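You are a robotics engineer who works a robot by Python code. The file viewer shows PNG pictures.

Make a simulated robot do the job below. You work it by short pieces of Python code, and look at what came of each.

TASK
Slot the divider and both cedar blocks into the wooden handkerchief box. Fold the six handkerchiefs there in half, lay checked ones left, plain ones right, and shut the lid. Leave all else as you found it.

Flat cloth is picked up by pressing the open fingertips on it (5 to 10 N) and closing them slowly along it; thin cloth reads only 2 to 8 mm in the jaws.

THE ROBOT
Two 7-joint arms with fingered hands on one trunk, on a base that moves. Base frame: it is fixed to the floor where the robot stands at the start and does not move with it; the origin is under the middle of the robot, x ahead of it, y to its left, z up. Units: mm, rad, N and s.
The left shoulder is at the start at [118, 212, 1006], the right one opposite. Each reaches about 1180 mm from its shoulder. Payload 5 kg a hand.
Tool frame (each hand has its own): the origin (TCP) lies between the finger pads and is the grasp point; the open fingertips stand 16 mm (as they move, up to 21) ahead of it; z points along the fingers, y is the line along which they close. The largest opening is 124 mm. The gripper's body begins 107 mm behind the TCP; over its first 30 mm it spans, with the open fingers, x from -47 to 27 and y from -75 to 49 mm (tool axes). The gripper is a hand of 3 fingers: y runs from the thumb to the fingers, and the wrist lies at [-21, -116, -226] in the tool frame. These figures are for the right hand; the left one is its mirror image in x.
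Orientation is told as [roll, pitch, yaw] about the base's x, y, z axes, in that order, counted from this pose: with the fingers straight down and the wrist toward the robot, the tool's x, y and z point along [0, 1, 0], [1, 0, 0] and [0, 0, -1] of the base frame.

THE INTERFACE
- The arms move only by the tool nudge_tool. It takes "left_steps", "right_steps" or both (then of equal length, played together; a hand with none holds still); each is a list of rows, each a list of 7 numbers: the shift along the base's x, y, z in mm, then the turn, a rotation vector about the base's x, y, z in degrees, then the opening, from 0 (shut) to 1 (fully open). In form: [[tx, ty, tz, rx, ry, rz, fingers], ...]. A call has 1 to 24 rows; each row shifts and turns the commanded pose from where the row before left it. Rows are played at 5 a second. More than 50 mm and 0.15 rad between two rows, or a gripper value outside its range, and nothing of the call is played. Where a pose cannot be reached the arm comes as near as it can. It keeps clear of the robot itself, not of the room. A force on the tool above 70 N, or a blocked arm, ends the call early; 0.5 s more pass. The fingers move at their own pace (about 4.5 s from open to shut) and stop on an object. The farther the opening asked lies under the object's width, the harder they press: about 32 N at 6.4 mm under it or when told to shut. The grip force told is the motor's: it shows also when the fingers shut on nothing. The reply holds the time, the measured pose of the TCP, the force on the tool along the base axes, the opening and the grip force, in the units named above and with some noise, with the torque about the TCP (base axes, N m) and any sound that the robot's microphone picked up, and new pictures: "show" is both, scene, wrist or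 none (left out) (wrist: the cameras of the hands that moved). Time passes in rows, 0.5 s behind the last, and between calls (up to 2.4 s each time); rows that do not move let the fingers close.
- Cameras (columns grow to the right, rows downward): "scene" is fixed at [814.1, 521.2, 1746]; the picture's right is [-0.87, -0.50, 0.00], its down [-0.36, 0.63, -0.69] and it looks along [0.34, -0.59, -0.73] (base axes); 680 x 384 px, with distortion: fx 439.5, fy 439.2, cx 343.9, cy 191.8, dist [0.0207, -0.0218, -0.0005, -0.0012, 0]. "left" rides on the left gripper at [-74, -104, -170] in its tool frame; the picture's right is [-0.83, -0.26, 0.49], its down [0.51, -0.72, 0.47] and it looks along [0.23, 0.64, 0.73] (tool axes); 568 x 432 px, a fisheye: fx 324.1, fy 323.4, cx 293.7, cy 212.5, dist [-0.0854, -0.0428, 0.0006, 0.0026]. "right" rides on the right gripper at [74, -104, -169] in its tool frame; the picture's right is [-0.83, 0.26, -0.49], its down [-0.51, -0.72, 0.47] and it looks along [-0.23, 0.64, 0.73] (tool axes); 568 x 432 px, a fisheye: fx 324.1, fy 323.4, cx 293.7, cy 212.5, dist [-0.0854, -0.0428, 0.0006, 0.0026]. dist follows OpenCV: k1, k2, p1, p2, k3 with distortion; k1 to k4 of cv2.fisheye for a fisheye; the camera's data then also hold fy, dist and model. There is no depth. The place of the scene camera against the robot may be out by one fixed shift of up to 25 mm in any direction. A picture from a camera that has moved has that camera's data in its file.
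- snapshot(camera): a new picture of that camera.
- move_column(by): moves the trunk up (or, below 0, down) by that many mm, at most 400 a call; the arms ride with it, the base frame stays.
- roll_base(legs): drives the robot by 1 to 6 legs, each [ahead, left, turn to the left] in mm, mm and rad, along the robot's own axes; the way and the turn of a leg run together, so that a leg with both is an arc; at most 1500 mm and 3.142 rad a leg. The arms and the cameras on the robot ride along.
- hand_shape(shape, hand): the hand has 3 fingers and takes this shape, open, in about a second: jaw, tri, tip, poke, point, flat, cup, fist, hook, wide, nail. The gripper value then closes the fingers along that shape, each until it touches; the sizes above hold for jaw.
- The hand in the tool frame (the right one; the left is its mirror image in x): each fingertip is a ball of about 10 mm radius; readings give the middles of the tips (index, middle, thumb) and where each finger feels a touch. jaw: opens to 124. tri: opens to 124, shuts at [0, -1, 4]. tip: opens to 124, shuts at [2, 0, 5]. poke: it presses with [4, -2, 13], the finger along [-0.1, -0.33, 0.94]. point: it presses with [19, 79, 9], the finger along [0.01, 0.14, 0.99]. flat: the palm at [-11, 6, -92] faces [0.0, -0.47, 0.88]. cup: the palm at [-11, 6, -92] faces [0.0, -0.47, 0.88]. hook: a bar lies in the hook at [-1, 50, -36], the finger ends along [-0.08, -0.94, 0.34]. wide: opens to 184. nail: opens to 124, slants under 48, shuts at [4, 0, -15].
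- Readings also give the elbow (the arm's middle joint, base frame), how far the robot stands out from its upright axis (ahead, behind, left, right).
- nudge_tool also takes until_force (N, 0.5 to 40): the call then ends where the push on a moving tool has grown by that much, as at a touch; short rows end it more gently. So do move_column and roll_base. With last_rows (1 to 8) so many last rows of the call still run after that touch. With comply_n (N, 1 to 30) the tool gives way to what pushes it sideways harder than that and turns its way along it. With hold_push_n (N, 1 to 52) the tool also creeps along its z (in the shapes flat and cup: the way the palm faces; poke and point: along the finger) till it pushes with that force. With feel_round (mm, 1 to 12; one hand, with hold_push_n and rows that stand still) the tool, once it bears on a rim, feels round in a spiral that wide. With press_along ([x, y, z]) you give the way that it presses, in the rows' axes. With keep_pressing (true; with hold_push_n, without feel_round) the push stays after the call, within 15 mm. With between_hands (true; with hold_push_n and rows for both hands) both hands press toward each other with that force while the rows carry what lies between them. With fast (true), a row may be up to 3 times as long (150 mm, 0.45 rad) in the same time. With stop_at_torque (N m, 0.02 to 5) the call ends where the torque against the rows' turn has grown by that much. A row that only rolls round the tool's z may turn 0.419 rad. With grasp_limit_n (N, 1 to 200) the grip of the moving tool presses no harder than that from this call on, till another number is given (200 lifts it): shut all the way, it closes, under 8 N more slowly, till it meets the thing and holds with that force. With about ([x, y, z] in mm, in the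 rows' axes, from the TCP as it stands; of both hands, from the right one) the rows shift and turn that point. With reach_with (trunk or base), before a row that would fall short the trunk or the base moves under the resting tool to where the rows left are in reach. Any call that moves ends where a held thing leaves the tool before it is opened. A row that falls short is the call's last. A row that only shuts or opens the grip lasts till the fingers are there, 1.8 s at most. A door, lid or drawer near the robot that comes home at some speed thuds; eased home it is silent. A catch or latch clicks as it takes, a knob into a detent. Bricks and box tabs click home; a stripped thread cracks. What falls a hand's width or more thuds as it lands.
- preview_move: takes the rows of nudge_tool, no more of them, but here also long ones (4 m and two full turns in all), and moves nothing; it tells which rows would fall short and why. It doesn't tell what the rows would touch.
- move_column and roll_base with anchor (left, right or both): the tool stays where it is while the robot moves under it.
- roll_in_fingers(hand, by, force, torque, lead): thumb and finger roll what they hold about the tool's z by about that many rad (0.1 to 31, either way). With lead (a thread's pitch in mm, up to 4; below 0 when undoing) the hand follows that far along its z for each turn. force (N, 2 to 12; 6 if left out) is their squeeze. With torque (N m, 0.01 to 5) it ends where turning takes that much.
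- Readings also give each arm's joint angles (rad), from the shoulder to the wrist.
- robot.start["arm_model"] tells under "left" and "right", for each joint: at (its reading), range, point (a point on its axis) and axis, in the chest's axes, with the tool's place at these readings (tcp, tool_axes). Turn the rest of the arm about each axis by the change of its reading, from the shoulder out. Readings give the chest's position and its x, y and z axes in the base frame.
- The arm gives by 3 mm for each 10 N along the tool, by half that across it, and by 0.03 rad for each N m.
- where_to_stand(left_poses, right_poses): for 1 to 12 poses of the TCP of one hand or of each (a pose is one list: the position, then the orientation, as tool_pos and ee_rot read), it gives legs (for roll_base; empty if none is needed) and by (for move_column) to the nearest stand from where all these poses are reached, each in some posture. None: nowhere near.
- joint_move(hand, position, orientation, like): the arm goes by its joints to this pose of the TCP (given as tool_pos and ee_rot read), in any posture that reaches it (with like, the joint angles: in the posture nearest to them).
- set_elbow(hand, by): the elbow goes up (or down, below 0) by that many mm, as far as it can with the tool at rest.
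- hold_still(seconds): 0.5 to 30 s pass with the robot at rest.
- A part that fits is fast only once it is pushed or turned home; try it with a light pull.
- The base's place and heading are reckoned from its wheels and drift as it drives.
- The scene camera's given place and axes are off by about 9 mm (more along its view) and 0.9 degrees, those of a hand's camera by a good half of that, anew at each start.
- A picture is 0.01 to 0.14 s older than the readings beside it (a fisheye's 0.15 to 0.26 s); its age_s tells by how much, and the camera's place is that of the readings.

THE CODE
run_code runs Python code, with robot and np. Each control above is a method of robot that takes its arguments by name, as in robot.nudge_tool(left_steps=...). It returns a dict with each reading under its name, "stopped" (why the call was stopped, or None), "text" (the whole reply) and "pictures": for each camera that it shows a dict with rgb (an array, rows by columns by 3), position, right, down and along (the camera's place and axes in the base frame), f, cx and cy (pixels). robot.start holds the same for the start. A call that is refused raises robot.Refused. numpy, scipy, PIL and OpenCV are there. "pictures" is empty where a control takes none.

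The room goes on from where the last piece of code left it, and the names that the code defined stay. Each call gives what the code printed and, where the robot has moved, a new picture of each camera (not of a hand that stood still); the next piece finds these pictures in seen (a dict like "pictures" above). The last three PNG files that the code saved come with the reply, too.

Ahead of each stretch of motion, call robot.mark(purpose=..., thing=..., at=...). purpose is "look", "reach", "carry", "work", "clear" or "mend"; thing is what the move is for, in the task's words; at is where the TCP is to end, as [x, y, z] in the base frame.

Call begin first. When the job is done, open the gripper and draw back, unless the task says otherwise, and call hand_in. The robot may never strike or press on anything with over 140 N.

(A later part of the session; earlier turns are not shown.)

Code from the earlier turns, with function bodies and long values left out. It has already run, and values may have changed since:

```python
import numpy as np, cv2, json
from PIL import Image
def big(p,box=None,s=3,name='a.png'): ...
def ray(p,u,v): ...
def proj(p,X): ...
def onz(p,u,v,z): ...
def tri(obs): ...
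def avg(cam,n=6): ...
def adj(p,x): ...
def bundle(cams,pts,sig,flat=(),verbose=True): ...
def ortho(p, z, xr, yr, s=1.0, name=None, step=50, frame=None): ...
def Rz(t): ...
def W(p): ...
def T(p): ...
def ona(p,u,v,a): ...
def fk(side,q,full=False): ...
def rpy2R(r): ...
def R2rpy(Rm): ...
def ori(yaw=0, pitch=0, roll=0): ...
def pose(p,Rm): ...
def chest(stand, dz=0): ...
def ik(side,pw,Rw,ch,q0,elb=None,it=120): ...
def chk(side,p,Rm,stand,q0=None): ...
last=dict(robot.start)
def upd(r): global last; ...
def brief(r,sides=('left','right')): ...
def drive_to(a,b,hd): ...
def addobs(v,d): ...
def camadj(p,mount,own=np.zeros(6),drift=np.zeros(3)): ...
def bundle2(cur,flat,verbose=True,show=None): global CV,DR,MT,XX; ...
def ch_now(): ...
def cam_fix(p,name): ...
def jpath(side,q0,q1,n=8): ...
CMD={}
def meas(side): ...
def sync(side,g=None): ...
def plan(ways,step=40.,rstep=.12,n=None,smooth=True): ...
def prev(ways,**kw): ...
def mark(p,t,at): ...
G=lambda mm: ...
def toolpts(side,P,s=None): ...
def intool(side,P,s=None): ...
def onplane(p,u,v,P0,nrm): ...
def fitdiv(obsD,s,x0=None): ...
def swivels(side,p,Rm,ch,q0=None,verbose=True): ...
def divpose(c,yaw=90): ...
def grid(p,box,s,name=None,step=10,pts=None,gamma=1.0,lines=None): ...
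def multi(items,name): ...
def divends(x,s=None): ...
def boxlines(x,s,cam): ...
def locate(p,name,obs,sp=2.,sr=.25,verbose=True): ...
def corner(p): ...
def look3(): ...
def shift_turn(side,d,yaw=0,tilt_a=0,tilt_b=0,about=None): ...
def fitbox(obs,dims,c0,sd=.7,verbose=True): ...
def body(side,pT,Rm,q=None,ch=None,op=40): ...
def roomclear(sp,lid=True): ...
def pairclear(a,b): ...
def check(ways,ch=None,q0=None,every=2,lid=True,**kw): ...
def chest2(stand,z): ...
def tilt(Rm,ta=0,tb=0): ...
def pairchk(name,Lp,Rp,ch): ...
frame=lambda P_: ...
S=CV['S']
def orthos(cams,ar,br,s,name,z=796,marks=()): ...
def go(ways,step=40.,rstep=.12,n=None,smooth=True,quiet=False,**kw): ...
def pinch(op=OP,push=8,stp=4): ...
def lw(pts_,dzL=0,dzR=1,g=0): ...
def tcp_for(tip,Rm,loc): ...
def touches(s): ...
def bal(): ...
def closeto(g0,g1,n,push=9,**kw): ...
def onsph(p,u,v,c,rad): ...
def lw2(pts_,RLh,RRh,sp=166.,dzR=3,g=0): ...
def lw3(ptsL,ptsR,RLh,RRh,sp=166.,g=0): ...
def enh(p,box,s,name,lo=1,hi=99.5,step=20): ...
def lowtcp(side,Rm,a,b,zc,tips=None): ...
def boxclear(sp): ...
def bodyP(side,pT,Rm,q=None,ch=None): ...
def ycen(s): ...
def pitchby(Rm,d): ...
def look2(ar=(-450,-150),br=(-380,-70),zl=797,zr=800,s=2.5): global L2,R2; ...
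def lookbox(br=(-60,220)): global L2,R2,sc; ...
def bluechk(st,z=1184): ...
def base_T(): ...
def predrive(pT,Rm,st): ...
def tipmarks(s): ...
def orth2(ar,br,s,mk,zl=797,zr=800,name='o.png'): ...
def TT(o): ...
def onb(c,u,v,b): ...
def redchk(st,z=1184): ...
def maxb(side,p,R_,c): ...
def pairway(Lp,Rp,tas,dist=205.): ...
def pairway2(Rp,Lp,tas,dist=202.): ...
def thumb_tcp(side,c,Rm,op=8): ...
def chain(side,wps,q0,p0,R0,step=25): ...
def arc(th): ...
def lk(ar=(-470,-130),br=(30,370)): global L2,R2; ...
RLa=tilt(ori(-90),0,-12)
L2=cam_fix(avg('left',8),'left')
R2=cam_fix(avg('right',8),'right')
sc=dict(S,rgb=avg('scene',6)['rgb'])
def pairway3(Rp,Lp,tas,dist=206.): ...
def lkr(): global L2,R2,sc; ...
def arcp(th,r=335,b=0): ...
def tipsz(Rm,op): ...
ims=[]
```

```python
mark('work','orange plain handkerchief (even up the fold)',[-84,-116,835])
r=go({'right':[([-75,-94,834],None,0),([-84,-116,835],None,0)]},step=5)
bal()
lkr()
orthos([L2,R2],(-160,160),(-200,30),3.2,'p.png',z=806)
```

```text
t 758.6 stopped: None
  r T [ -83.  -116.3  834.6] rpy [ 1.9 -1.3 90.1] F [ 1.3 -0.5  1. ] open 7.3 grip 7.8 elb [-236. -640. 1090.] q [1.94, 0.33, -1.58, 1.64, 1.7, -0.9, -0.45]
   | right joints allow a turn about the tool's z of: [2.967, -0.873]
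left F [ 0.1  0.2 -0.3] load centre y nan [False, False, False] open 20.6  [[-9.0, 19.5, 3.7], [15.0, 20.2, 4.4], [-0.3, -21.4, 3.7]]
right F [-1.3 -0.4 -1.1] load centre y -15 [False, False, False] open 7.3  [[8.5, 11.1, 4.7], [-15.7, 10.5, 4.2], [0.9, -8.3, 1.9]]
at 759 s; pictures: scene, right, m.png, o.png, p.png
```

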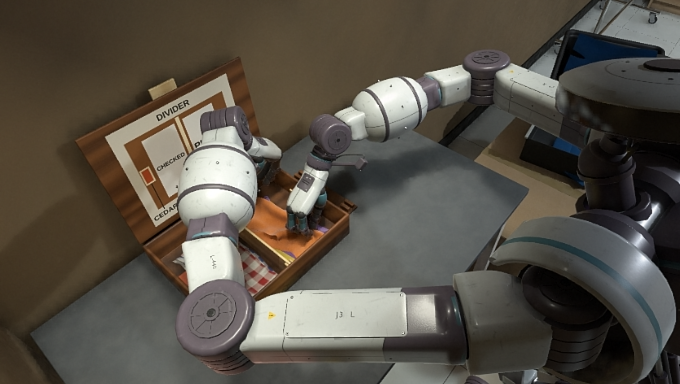

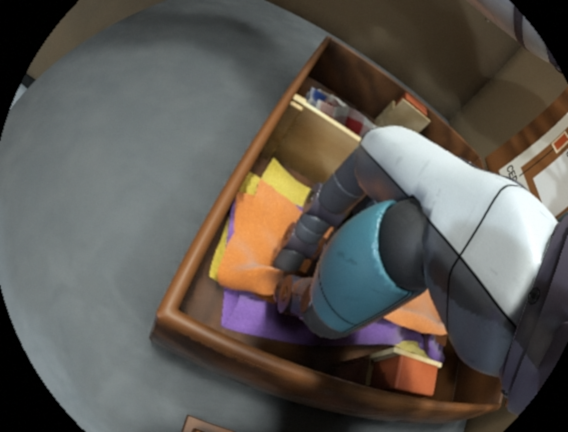

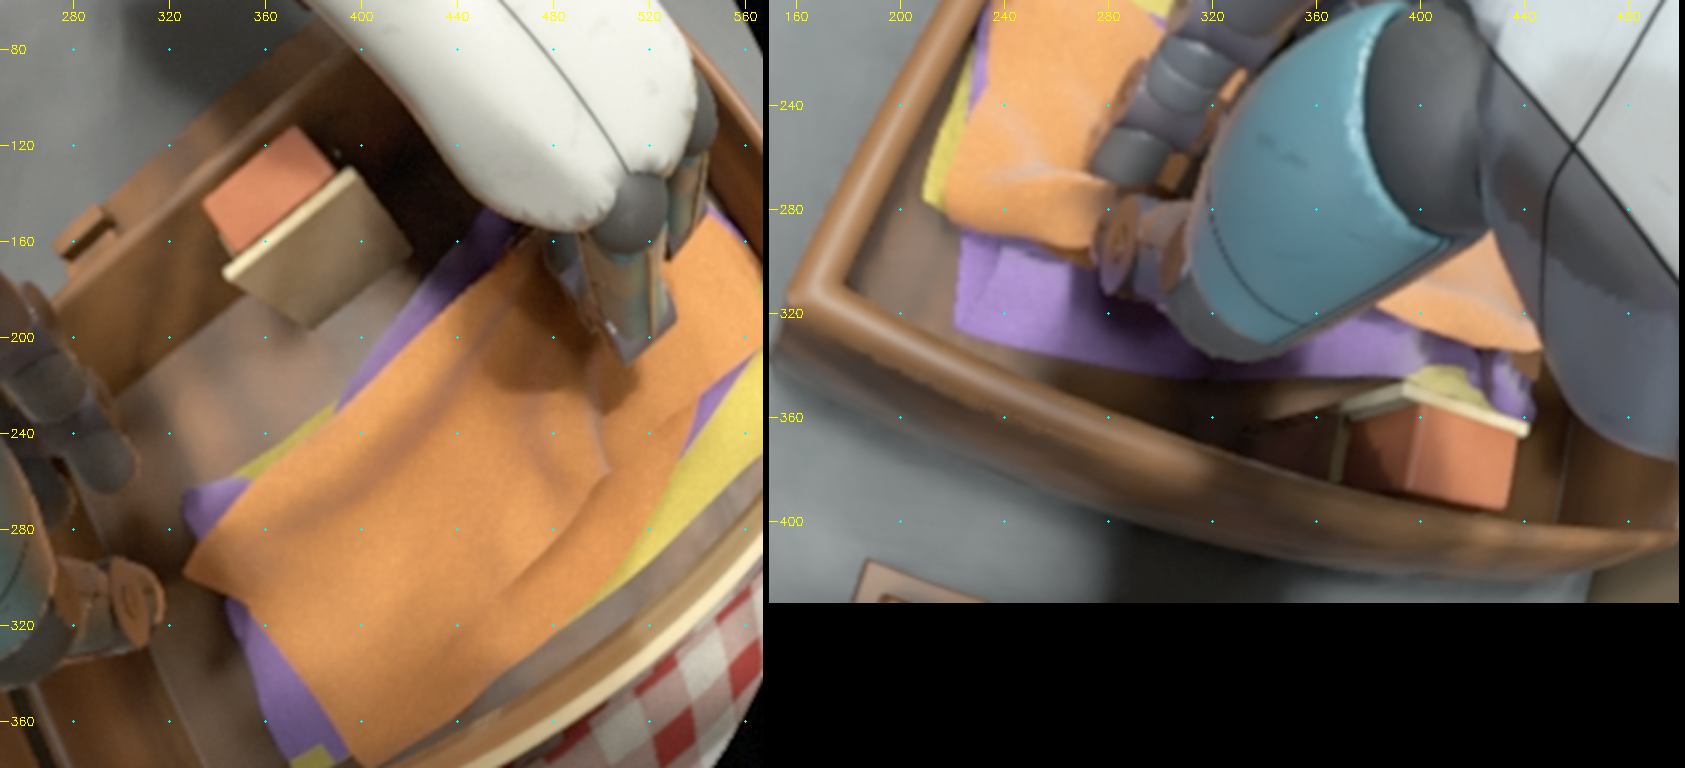

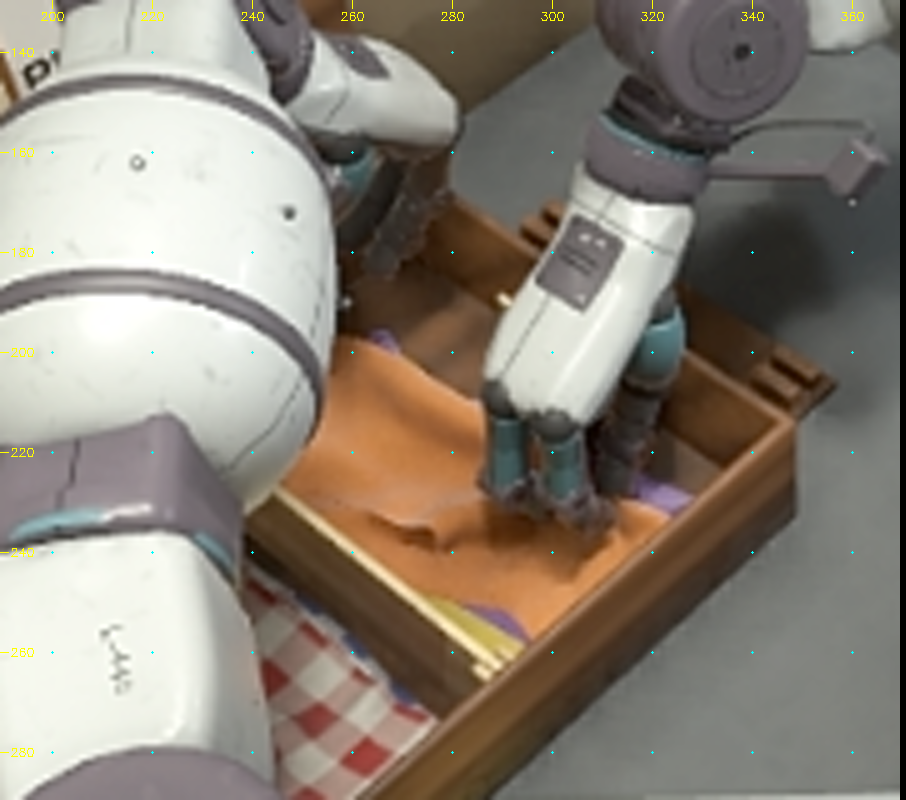

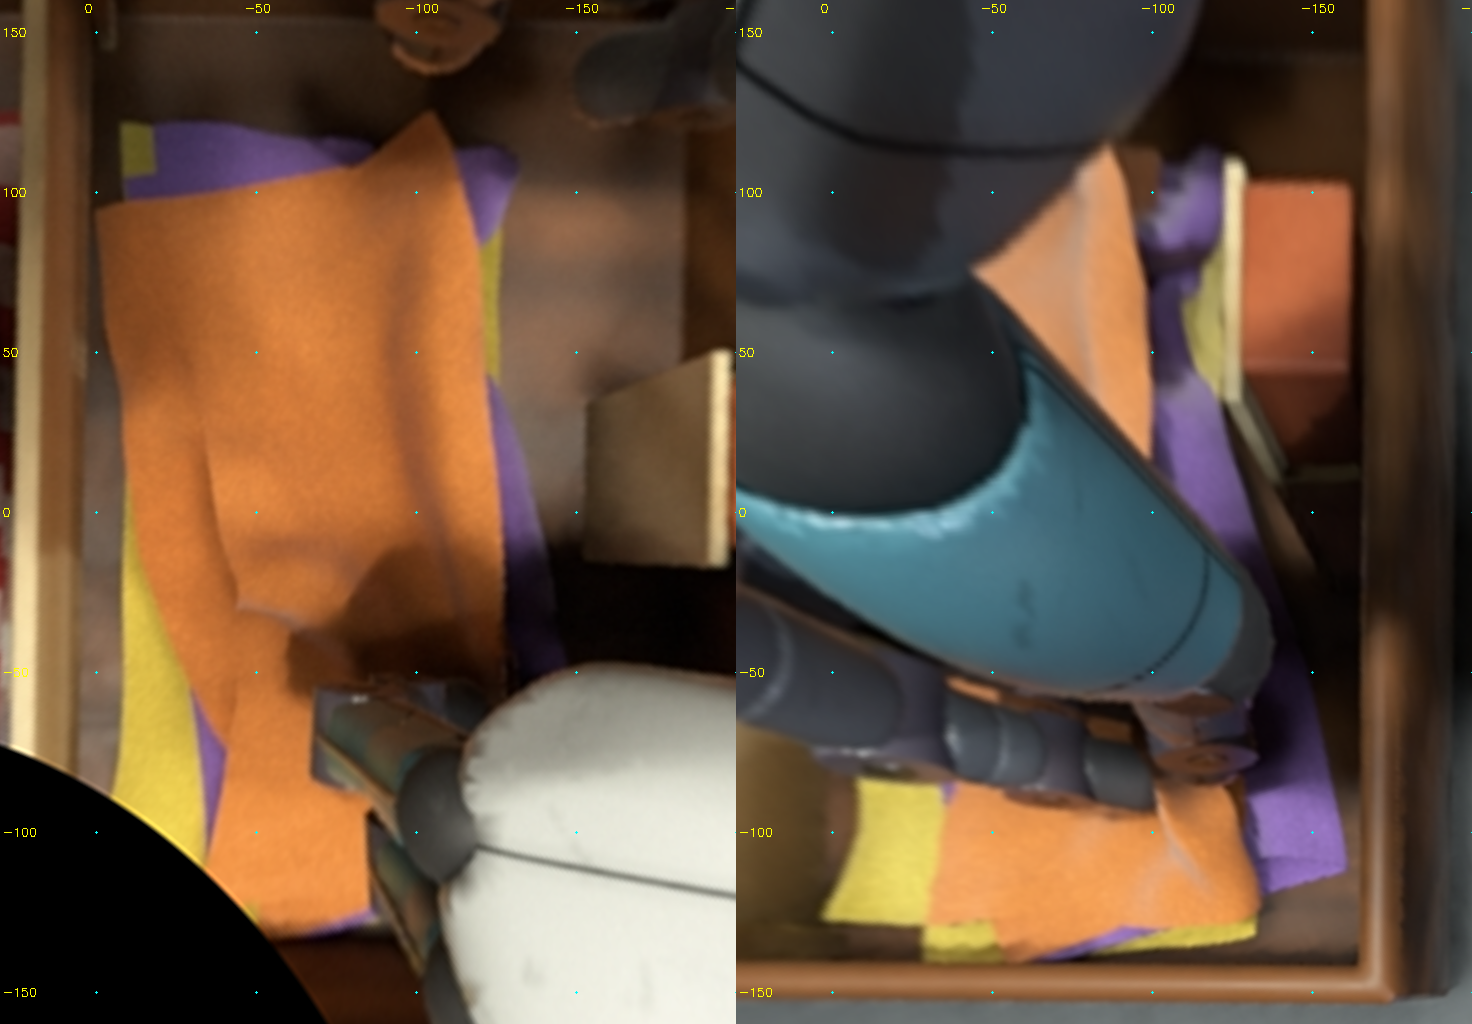

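```python
mark('clear','orange plain handkerchief',[-84,-120,900])
r=go({'right':[([-84,-116,832],None,G(22))]},n=[3])
r=go({'right':[([-84,-119,855],None,None),([-84,-120,900],None,None)]},step=12)
lkr()
orthos([L2,R2],(-160,160),(-200,30),3.2,'p.png',z=808)
```

```text
t 759.6 stopped: None
  r T [ -83.3 -116.3  831.5] rpy [ 2.  -1.3 90.2] F [ 0.9 -0.9  0.8] open 21.4 grip 0.1 elb [-236. -639. 1088.] q [1.94, 0.33, -1.59, 1.64, 1.7, -0.9, -0.45]
   | right joints allow a turn about the tool's z of: [2.967, -0.873]
t 761.2 stopped: None
  r T [ -83.4 -119.7  900.2] rpy [ 2.  -1.2 90.1] F [ 0.6 -0.8  0.7] open 21.5 grip 0.0 elb [-233. -645. 1122.] q [2.01, 0.34, -1.53, 1.67, 1.75, -0.97, -0.41]
   | right joints allow a turn about the tool's z of: [2.269, -1.222]
at 761 s; pictures: scene, right, m.png, o.png, p.png
```

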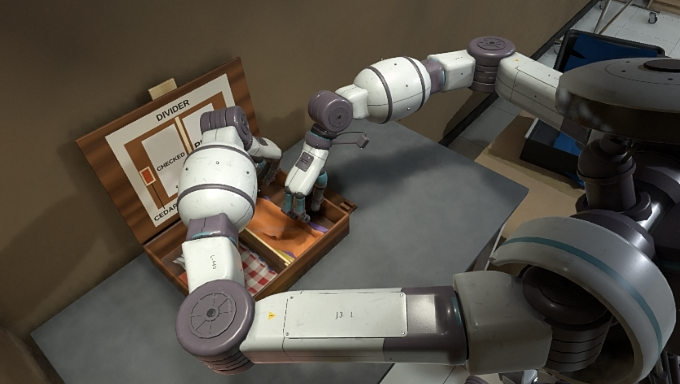

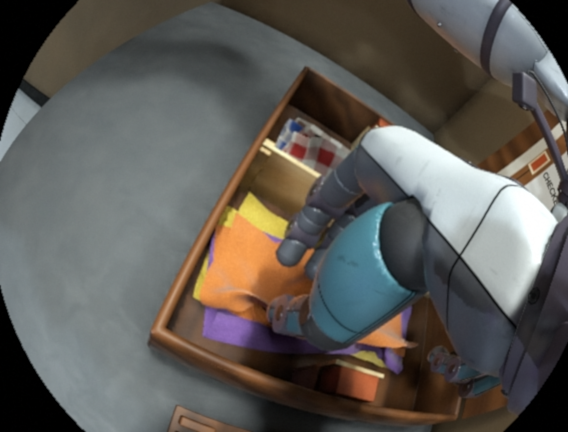

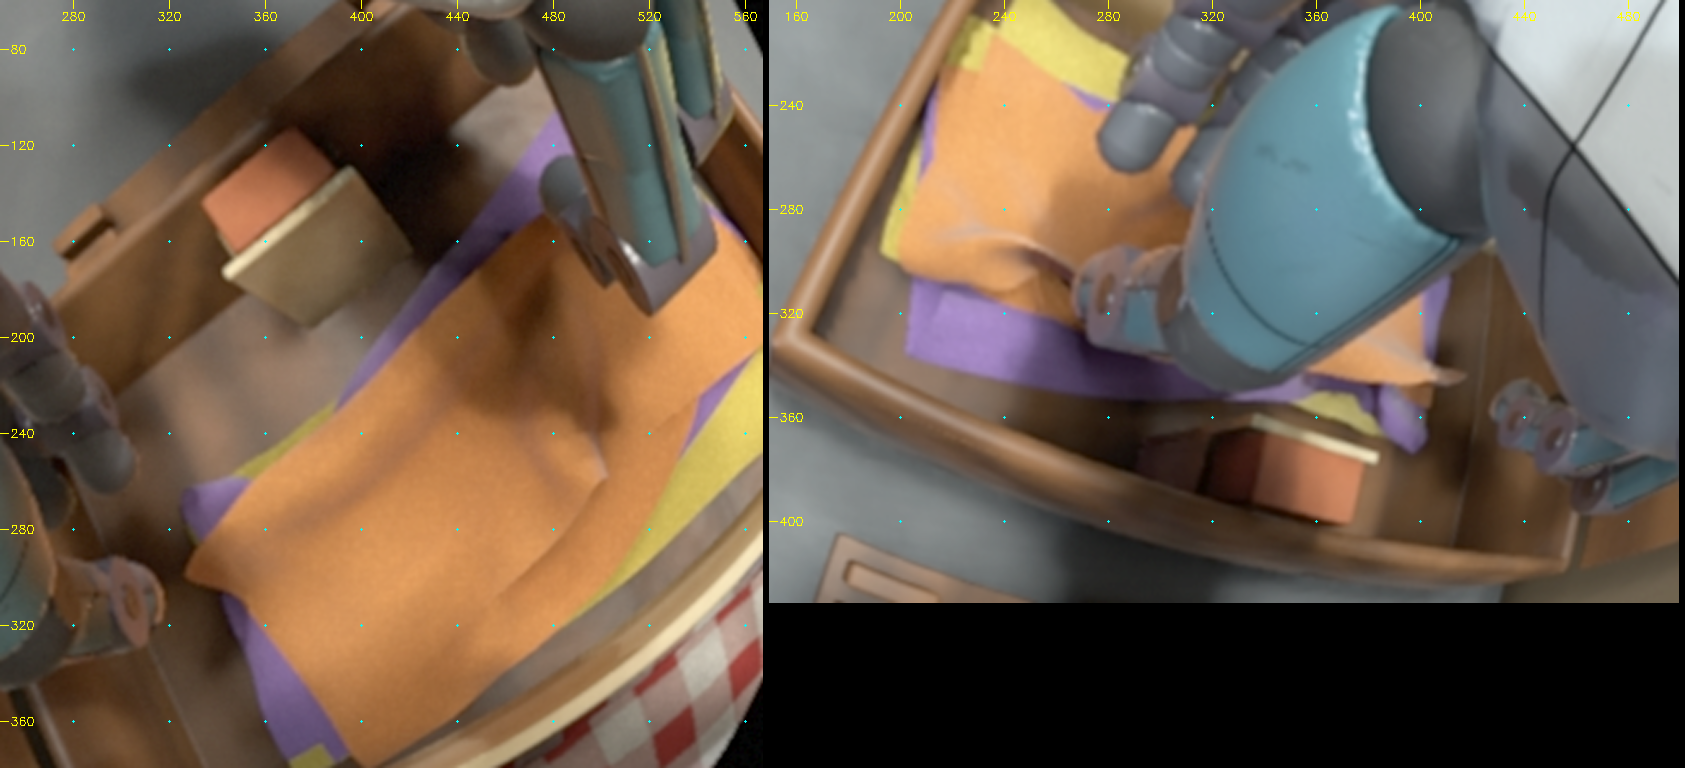

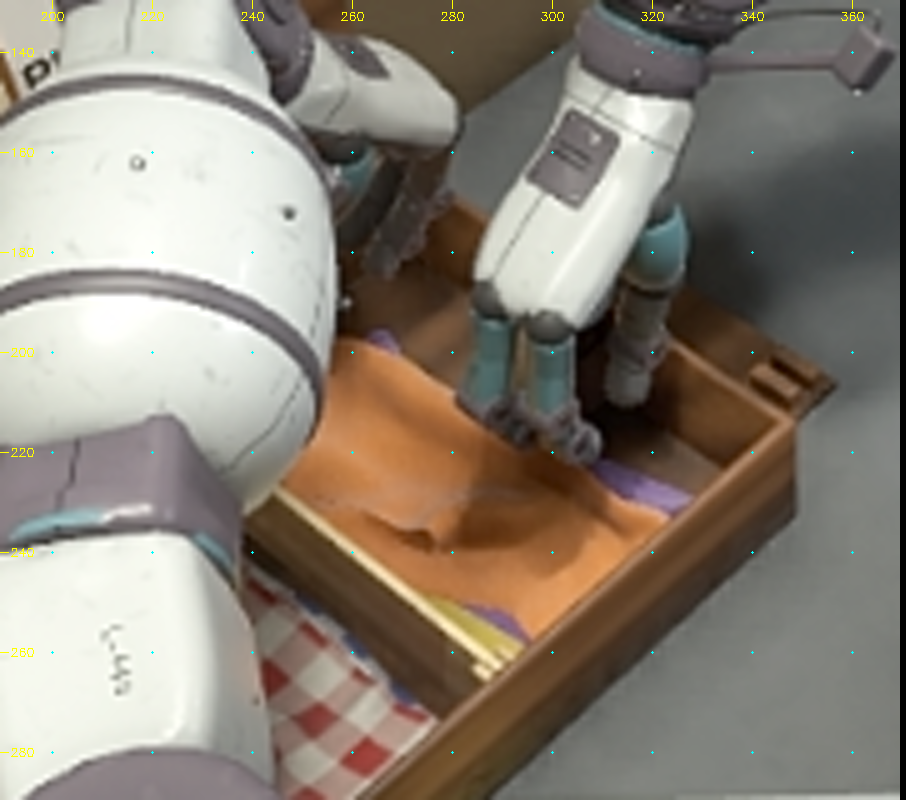

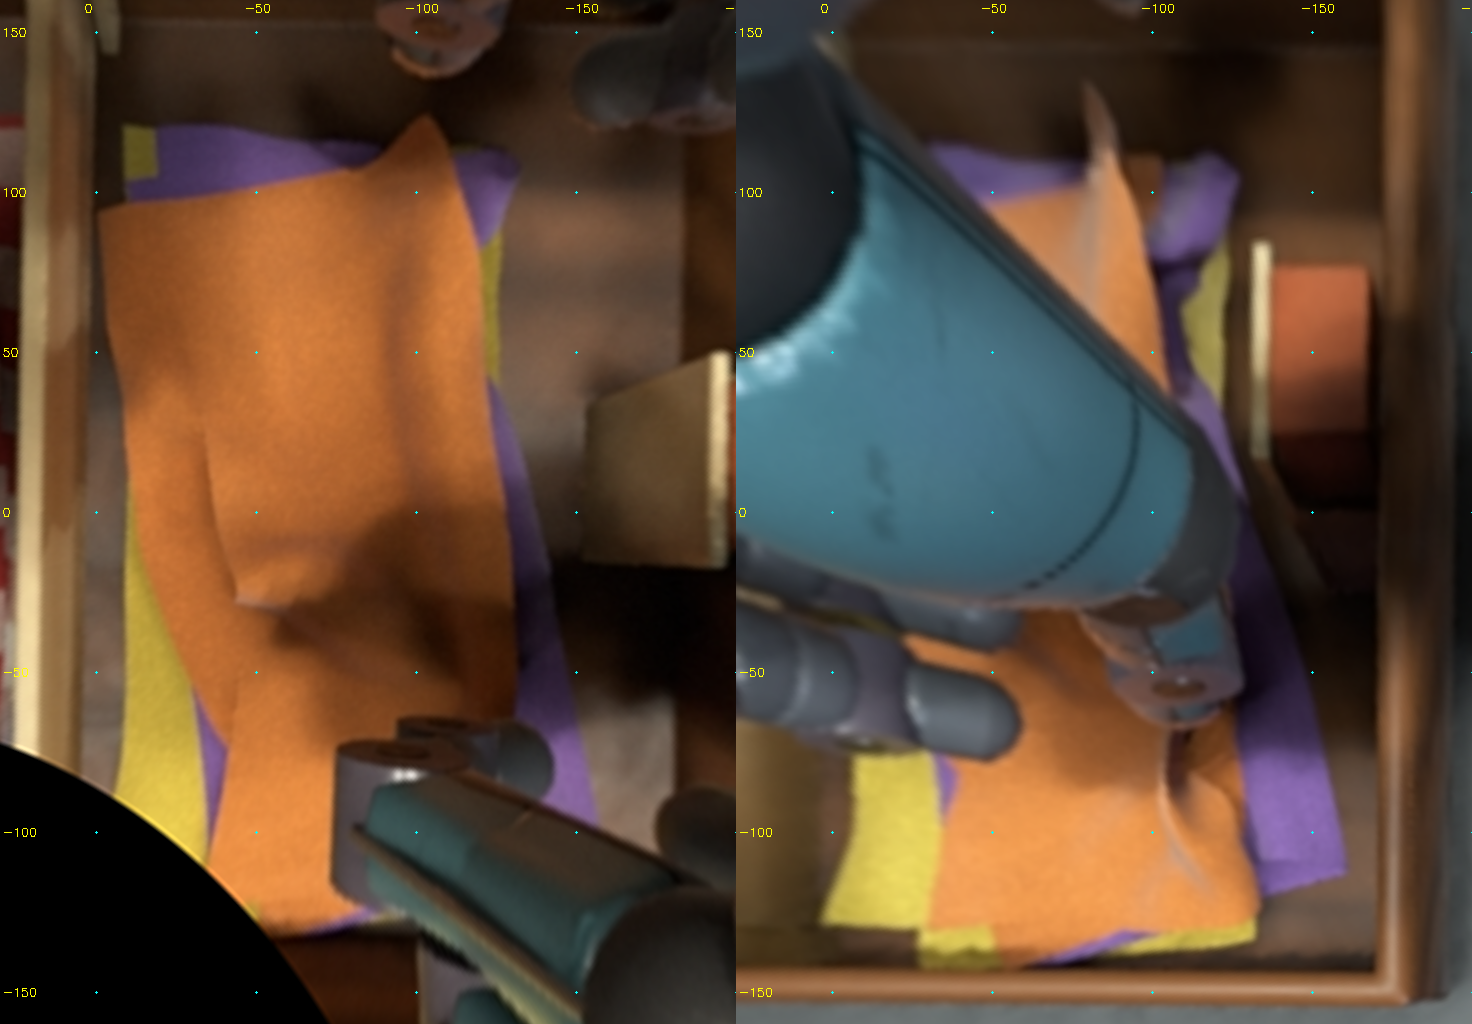

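```python
def camat(side,pT,Rm):
    m=1 if side=='right' else -1
    c=dict(L2 if side=='left' else R2)
    R0=rpy2R(last[side+'_ee_rot']);p0=np.array(last[side+'_tool_pos']);D=Rm@R0.T
    c['position']=W(pT)+D@(np.array(c['position'])-p0)
    for k in('right','down','along'): c[k]=D@np.array(c[k])
    return c
tab=W([193,0,1200]);end=W([-175,0,878])
for p,yaw,pt in(([-40,290,1100],-90,0),([0,290,1120],-75,10),([-40,290,1080],-70,20),([20,290,1130],-90,20)):
    Rm=ori(yaw,pt)
    c=camat('left',p,Rm);print(p,yaw,pt,T(c['position']).round(),np.round(proj(c,tab)),np.round(proj(c,end)))
for p in([60,0,1225],[120,0,1225],[180,0,1205]):
    c=camat('right',p,tilt(ori(0),0,-45));print(p,T(c['position']).round(),np.round(proj(c,tab)))
```

```text
[-40, 290, 1100] -90 0 [-113.  399. 1270.] [[ 80. 149.]] [[375. 135.]]
[0, 290, 1120] -75 10 [-106.  403. 1269.] [[165. 111.]] [[460. 160.]]
[-40, 290, 1080] -70 20 [-164.  416. 1203.] [[174. 115.]] [[467. 179.]]
[20, 290, 1130] -90 20 [ -53.  451. 1253.] [[160. 169.]] [[444. 193.]]
[60, 0, 1225] [-133.   71. 1273.] [[263. 248.]]
[120, 0, 1225] [ -73.   71. 1273.] [[268. 268.]]
[180, 0, 1205] [ -13.   71. 1253.] [[290. 274.]]
at 761 s; pictures: none, as the robot has not moved
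```

```python
RLr=ori(-68,5);Rlid=tilt(ori(0),0,-45)
c=camat('left',[-20,280,1115],RLr);print(T(c['position']).round(),np.round(proj(c,tab)),np.round(proj(c,end)))
w={'left':[([80,-85,975],tilt(RLa,8),None),([30,90,1045],ori(-82,0),None),([-10,230,1100],ori(-72,4),None),([-20,280,1115],RLr,None)],
   'right':[([-90,-135,975],tilt(ori(84),0,-3),None),([-70,-150,1080],tilt(ori(55),0,-18),None),([10,-80,1185],tilt(ori(22),0,-36),G(26)),([100,0,1232],Rlid,None)]}
check(w,step=35,every=2)
r=prev(w,step=35)
```

```text
[-134.  367. 1275.] [[160.  88.]] [[464. 153.]]
0 (68, 11, 7) l e0 elb[-274, 247, 1119] {} | r e0 elb[-235, -657, 1142] {}
2 (83, 7, 7) l e0 elb[-289, 267, 1134] {} | r e0 elb[-240, -670, 1181] {}
4 (92, 2, 1) l e0 elb[-312, 291, 1143] {} | r e0 elb[-250, -689, 1214] {}
6 (110, 2, 1) l e0 elb[-345, 320, 1149] {} | r e0 elb[-258, -697, 1240] {}
8 (155, 2, 1) l e0 elb[-372, 340, 1155] {} | r e0 elb[-259, -694, 1260] {}
10 (187, 2, 1) l e0 elb[-402, 360, 1162] {} | r e0 elb[-254, -678, 1270] {}
12 (212, 2, 1) l e0 elb[-429, 374, 1169] {} | r e0 elb[-239, -638, 1280] {}
14 (231, 2, 1) l e0 elb[-449, 383, 1173] {} | r e0 elb[-225, -585, 1287] {}
16 (237, 2, 11) l e0 elb[-459, 387, 1175] {} | r e0 elb[-215, -530, 1284] {}
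18 (172, 2, 11) l e0 elb[-466, 390, 1177] {'left': (25, 10)} | r e0 elb[-211, -458, 1278] {}
19 rows; every row is in reach
left fingertips at the last pose, as now bent (base frame): [[1356.0, 325.0, 1111.0], [1379.0, 330.0, 1111.0], [1356.0, 368.0, 1108.0]]
right fingertips at the last pose, as now bent (base frame): [[1446.0, 56.0, 1242.0], [1442.0, 31.0, 1243.0], [1414.0, 53.0, 1213.0]]
at 761 s; pictures: scene
```

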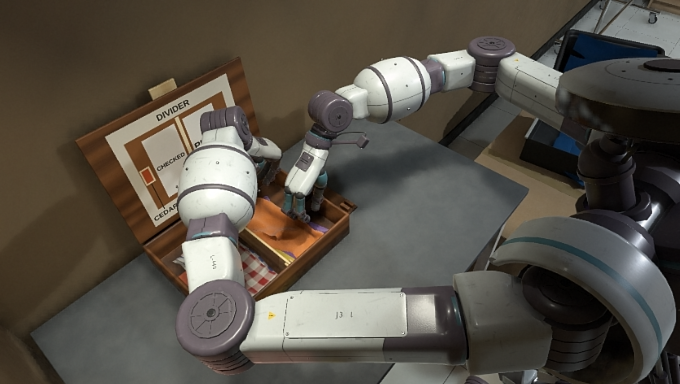

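```python
w['left'][-1]=([-20,272,1115],RLr,None)
mark('reach','lid of the handkerchief box',[100,0,1232])
r=go(w,step=35)
L2=cam_fix(avg('left',8),'left');R2=cam_fix(avg('right',8),'right');sc=dict(S,rgb=avg('scene',6)['rgb'])
multi([(L2,(60,20,300,200),4,dict(step=20,gamma=.7)),(R2,(160,140,360,360),4,dict(step=20,gamma=.7))],'m.png')
multi([(sc,(120,30,240,130),8,dict(step=10,gamma=.8))],'o.png')
orthos([L2,sc],(-160,160),(-200,205),2.1,'p.png',z=810)
```

```text
t 766.2 stopped: None
  l T [ -20.   271.6 1113.8] rpy [  0.3  -5.6 -67.5] F [ 0.1  0.  -0.4] open 20.6 grip 0.0 elb [-470.  391. 1177.] q [2.0, 1.36, -1.08, 1.35, 2.12, -1.55, -1.01]
  r T [ 100.4    1.1 1231.2] rpy [  0.2 -44.9  -0.3] F [ 0.9 -0.9  1. ] open 25.6 grip 0.1 elb [-210. -456. 1276.] q [2.33, -0.06, -1.51, 1.51, 0.35, -1.5, 1.5]
   | left joints allow a turn about the tool's z of: [0.698, -3.84]
   | right joints allow a turn about the tool's z of: [1.396, -2.967]
at 766 s; pictures: scene, right, left, m.png, o.png, p.png
```

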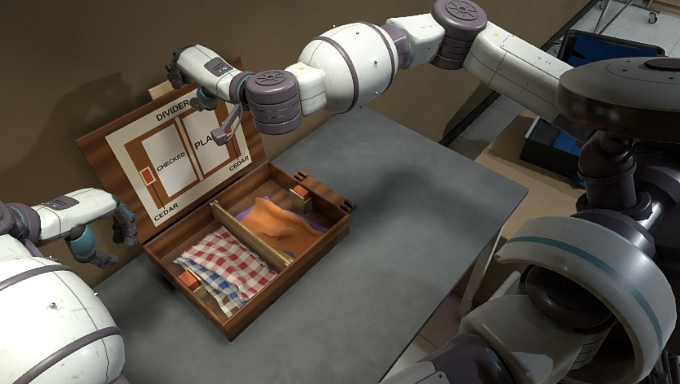

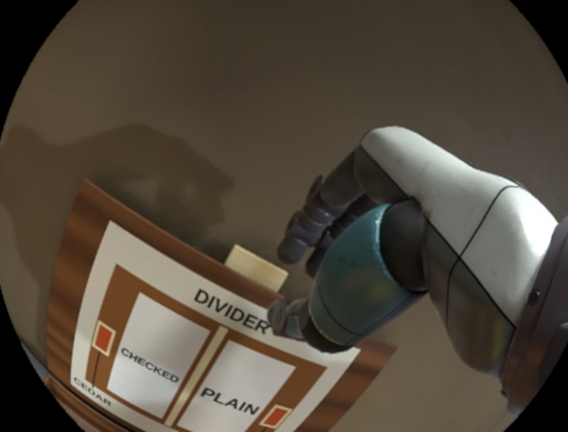

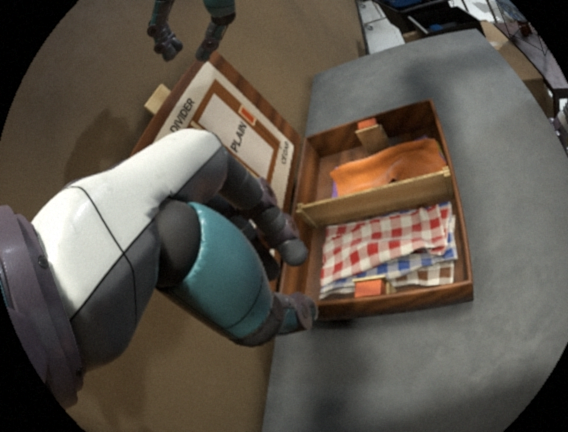

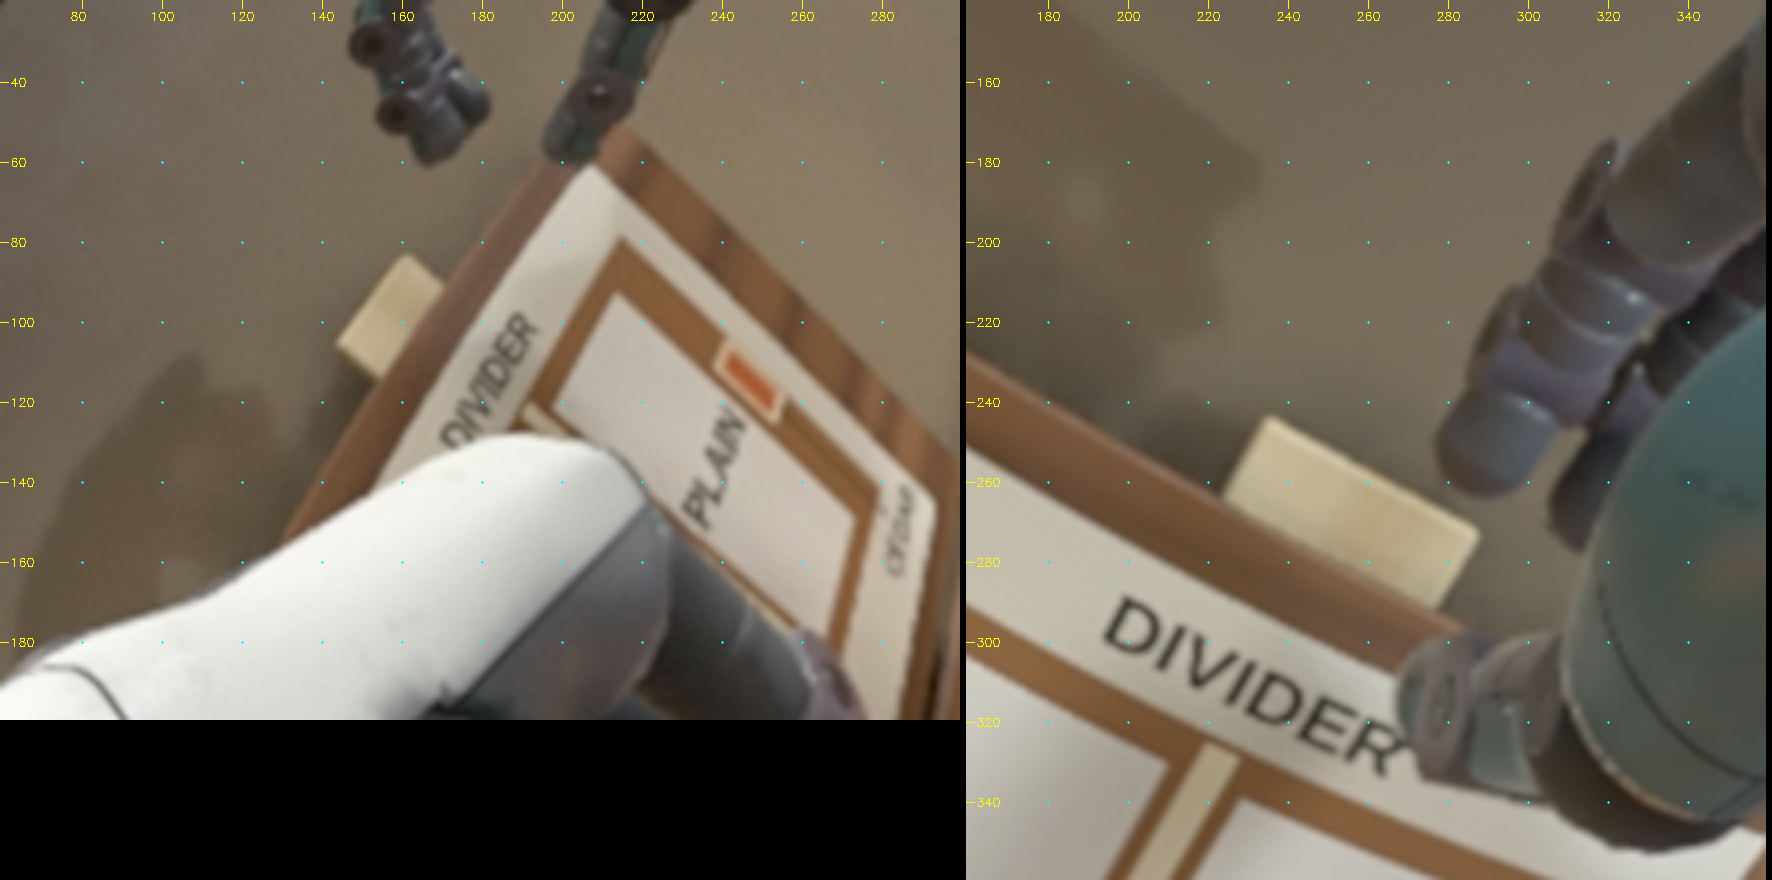

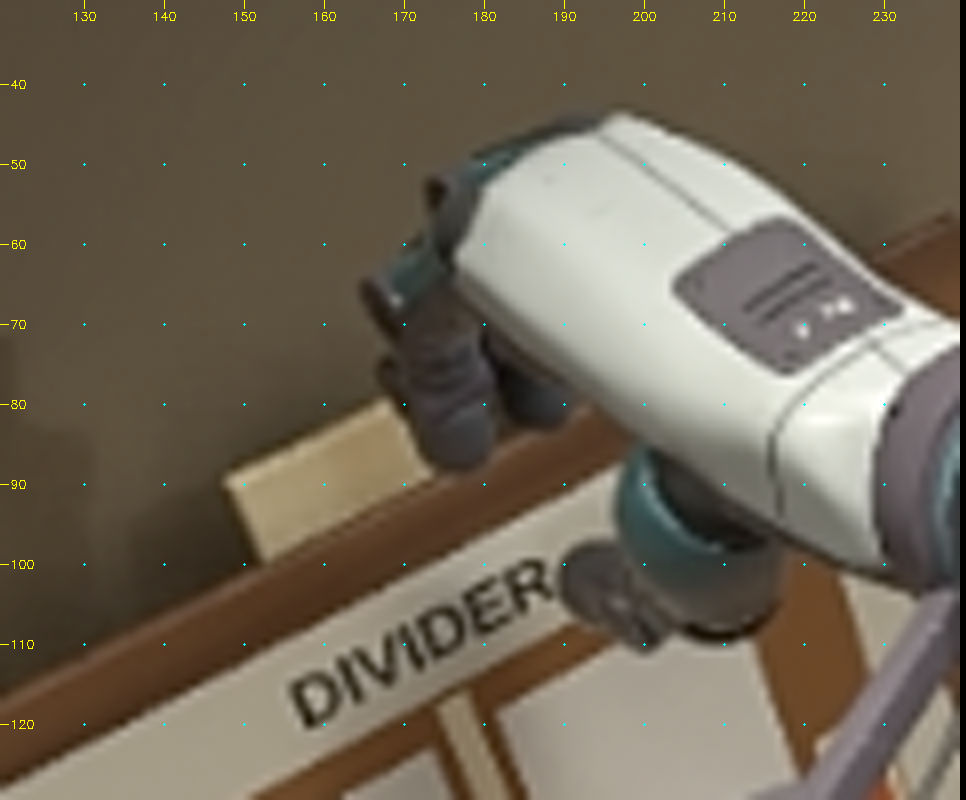

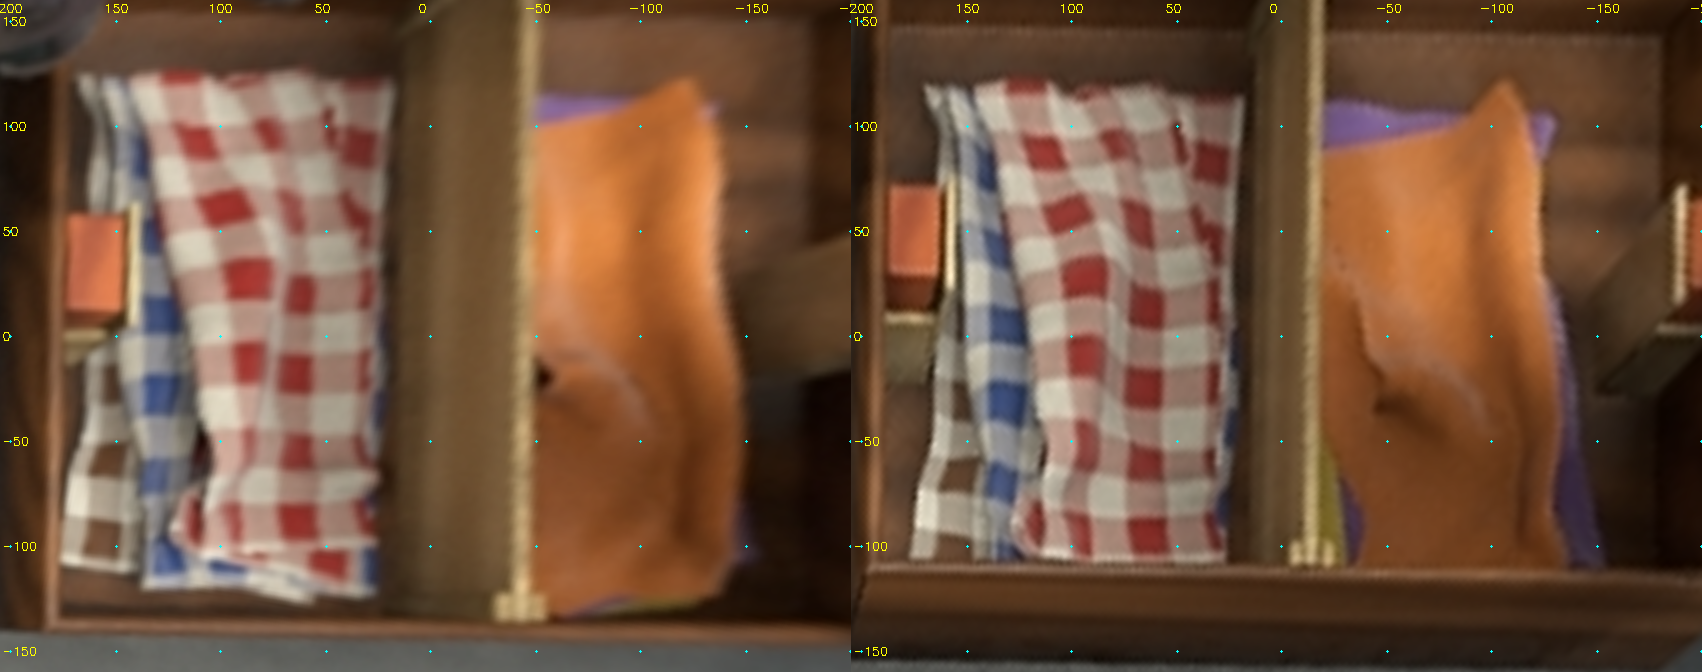

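```python
pts={'tabTL':((143.5,105),(235,244),(148,89.5)),'tabTR':((161,83),(288,273),(172.5,78)),'tabBL':((153,114.5),(224,263),(152.5,99.5)),'tabBR':((170,90.5),(277,291),(176.5,87)),'lidTR':((215,51),(396,347),(238.5,56))}
for k,(l,r_,s) in pts.items():
    print(k,'all',TT([(L2,*l),(R2,*r_),(sc,*s)]),'LR',TT([(L2,*l),(R2,*r_)]),'RS',TT([(R2,*r_),(sc,*s)]))
print('lidTL',TT([(R2,85,179),(sc,75,140)]))
# fingertips as seen
Rm=rpy2R(last['right_ee_rot']);p=np.array(last['right_tool_pos'])
ft=eval([l for l in last['text'].split('\n') if l.startswith('right_fingertips')][0].split(':')[1])
for v in ft:
    X=p+Rm@np.array(v);print(T(X),'L',proj(L2,X).round(1),'R',proj(R2,X).round(1),'S',proj(sc,X).round(1))
multi([(L2,(130,30,240,130),9,dict(step=10,gamma=.7)),(R2,(210,225,310,310),9,dict(step=10,gamma=.7))],'m.png')
```

```text
tabTL all (array([ 205.,   33., 1204.]), [2.2, 1.6, 1.8]) LR (array([ 206.,   33., 1204.]), [1.6, 1.6]) RS (array([ 203.,   33., 1204.]), [1.2, 1.2])
tabTR all (array([ 204.,  -27., 1203.]), [1.8, 0.5, 1.4]) LR (array([ 206.,  -27., 1203.]), [1.1, 1.1]) RS (array([ 202.,  -26., 1203.]), [0.4, 0.4])
tabBL all (array([ 204.,   33., 1181.]), [3.2, 0.8, 3.0]) LR (array([ 206.,   33., 1182.]), [1.7, 1.7]) RS (array([ 196.,   34., 1184.]), [0.6, 0.6])
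tabBR all (array([ 201.,  -27., 1182.]), [2.2, 0.7, 1.9]) LR (array([ 203.,  -26., 1182.]), [1.3, 1.3]) RS (array([ 197.,  -25., 1183.]), [0.7, 0.7])
lidTR all (array([ 208., -209., 1167.]), [10.9, 7.6, 4.1]) LR (array([ 207., -211., 1166.]), [9.1, 9.1]) RS (array([ 197., -199., 1179.]), [0.0, 0.0])
lidTL (array([ 198.,  202., 1181.]), [1.6, 1.6])
[ 119.1   10.4 1242.4] L [[171.4  49.4]] R [[291.6 246.6]] S [[175.4  84.2]]
[ 119.4  -15.3 1243.5] L [[178.6  41.2]] R [[322.4 261.9]] S [[186.1  78. ]]
[  86.     0.2 1211.7] L [[205.2  48.2]] R [[287.9 309.6]] S [[194.3 101.5]]
at 766 s; pictures: m.png
```

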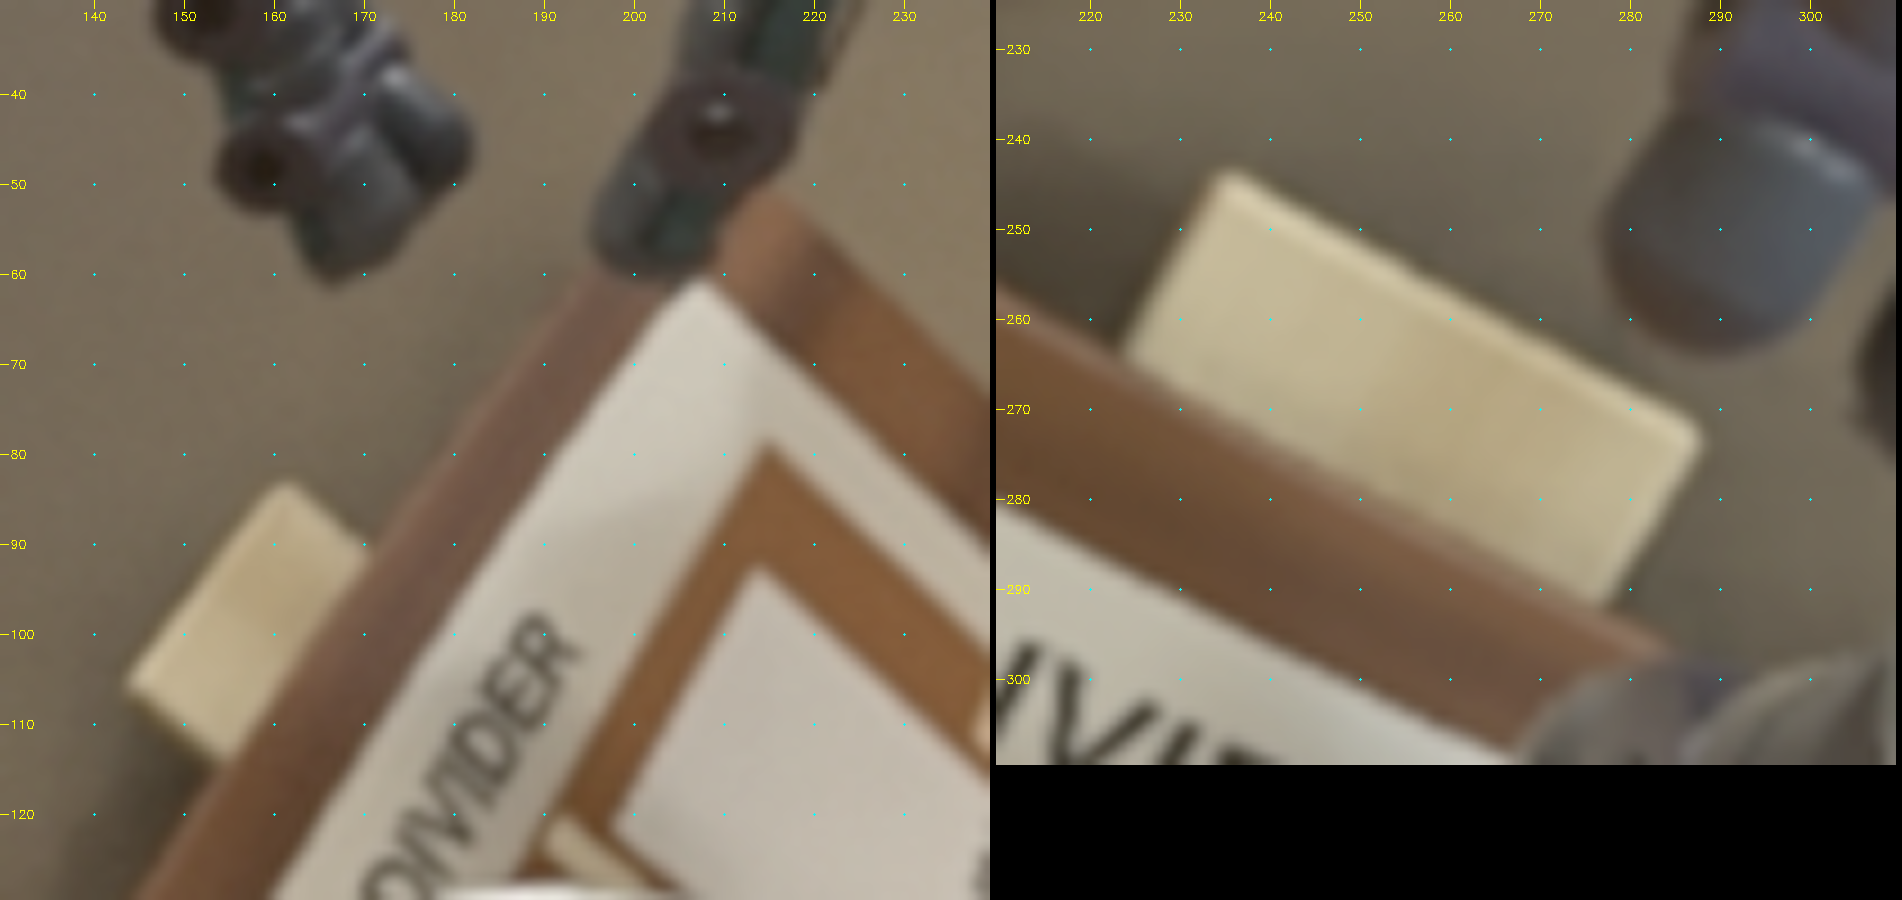

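```python
def enh(c,box,s,lo,hi):
    im=c['rgb'].astype(float);im=np.clip((im-lo)/(hi-lo),0,1)*255
    return (dict(c,rgb=im.astype(np.uint8)),box,s,dict(step=20,gamma=1))
multi([enh(L2,(40,60,200,200),5,30,110),enh(R2,(120,130,300,280),5,30,110)],'m.png')
multi([(L2,(240,40,380,432),2.6,dict(step=20,gamma=.7)),(sc,(20,80,400,360),3,dict(step=20,gamma=.8))],'o.png')
```

```text
at 766 s; pictures: m.png, o.png
```

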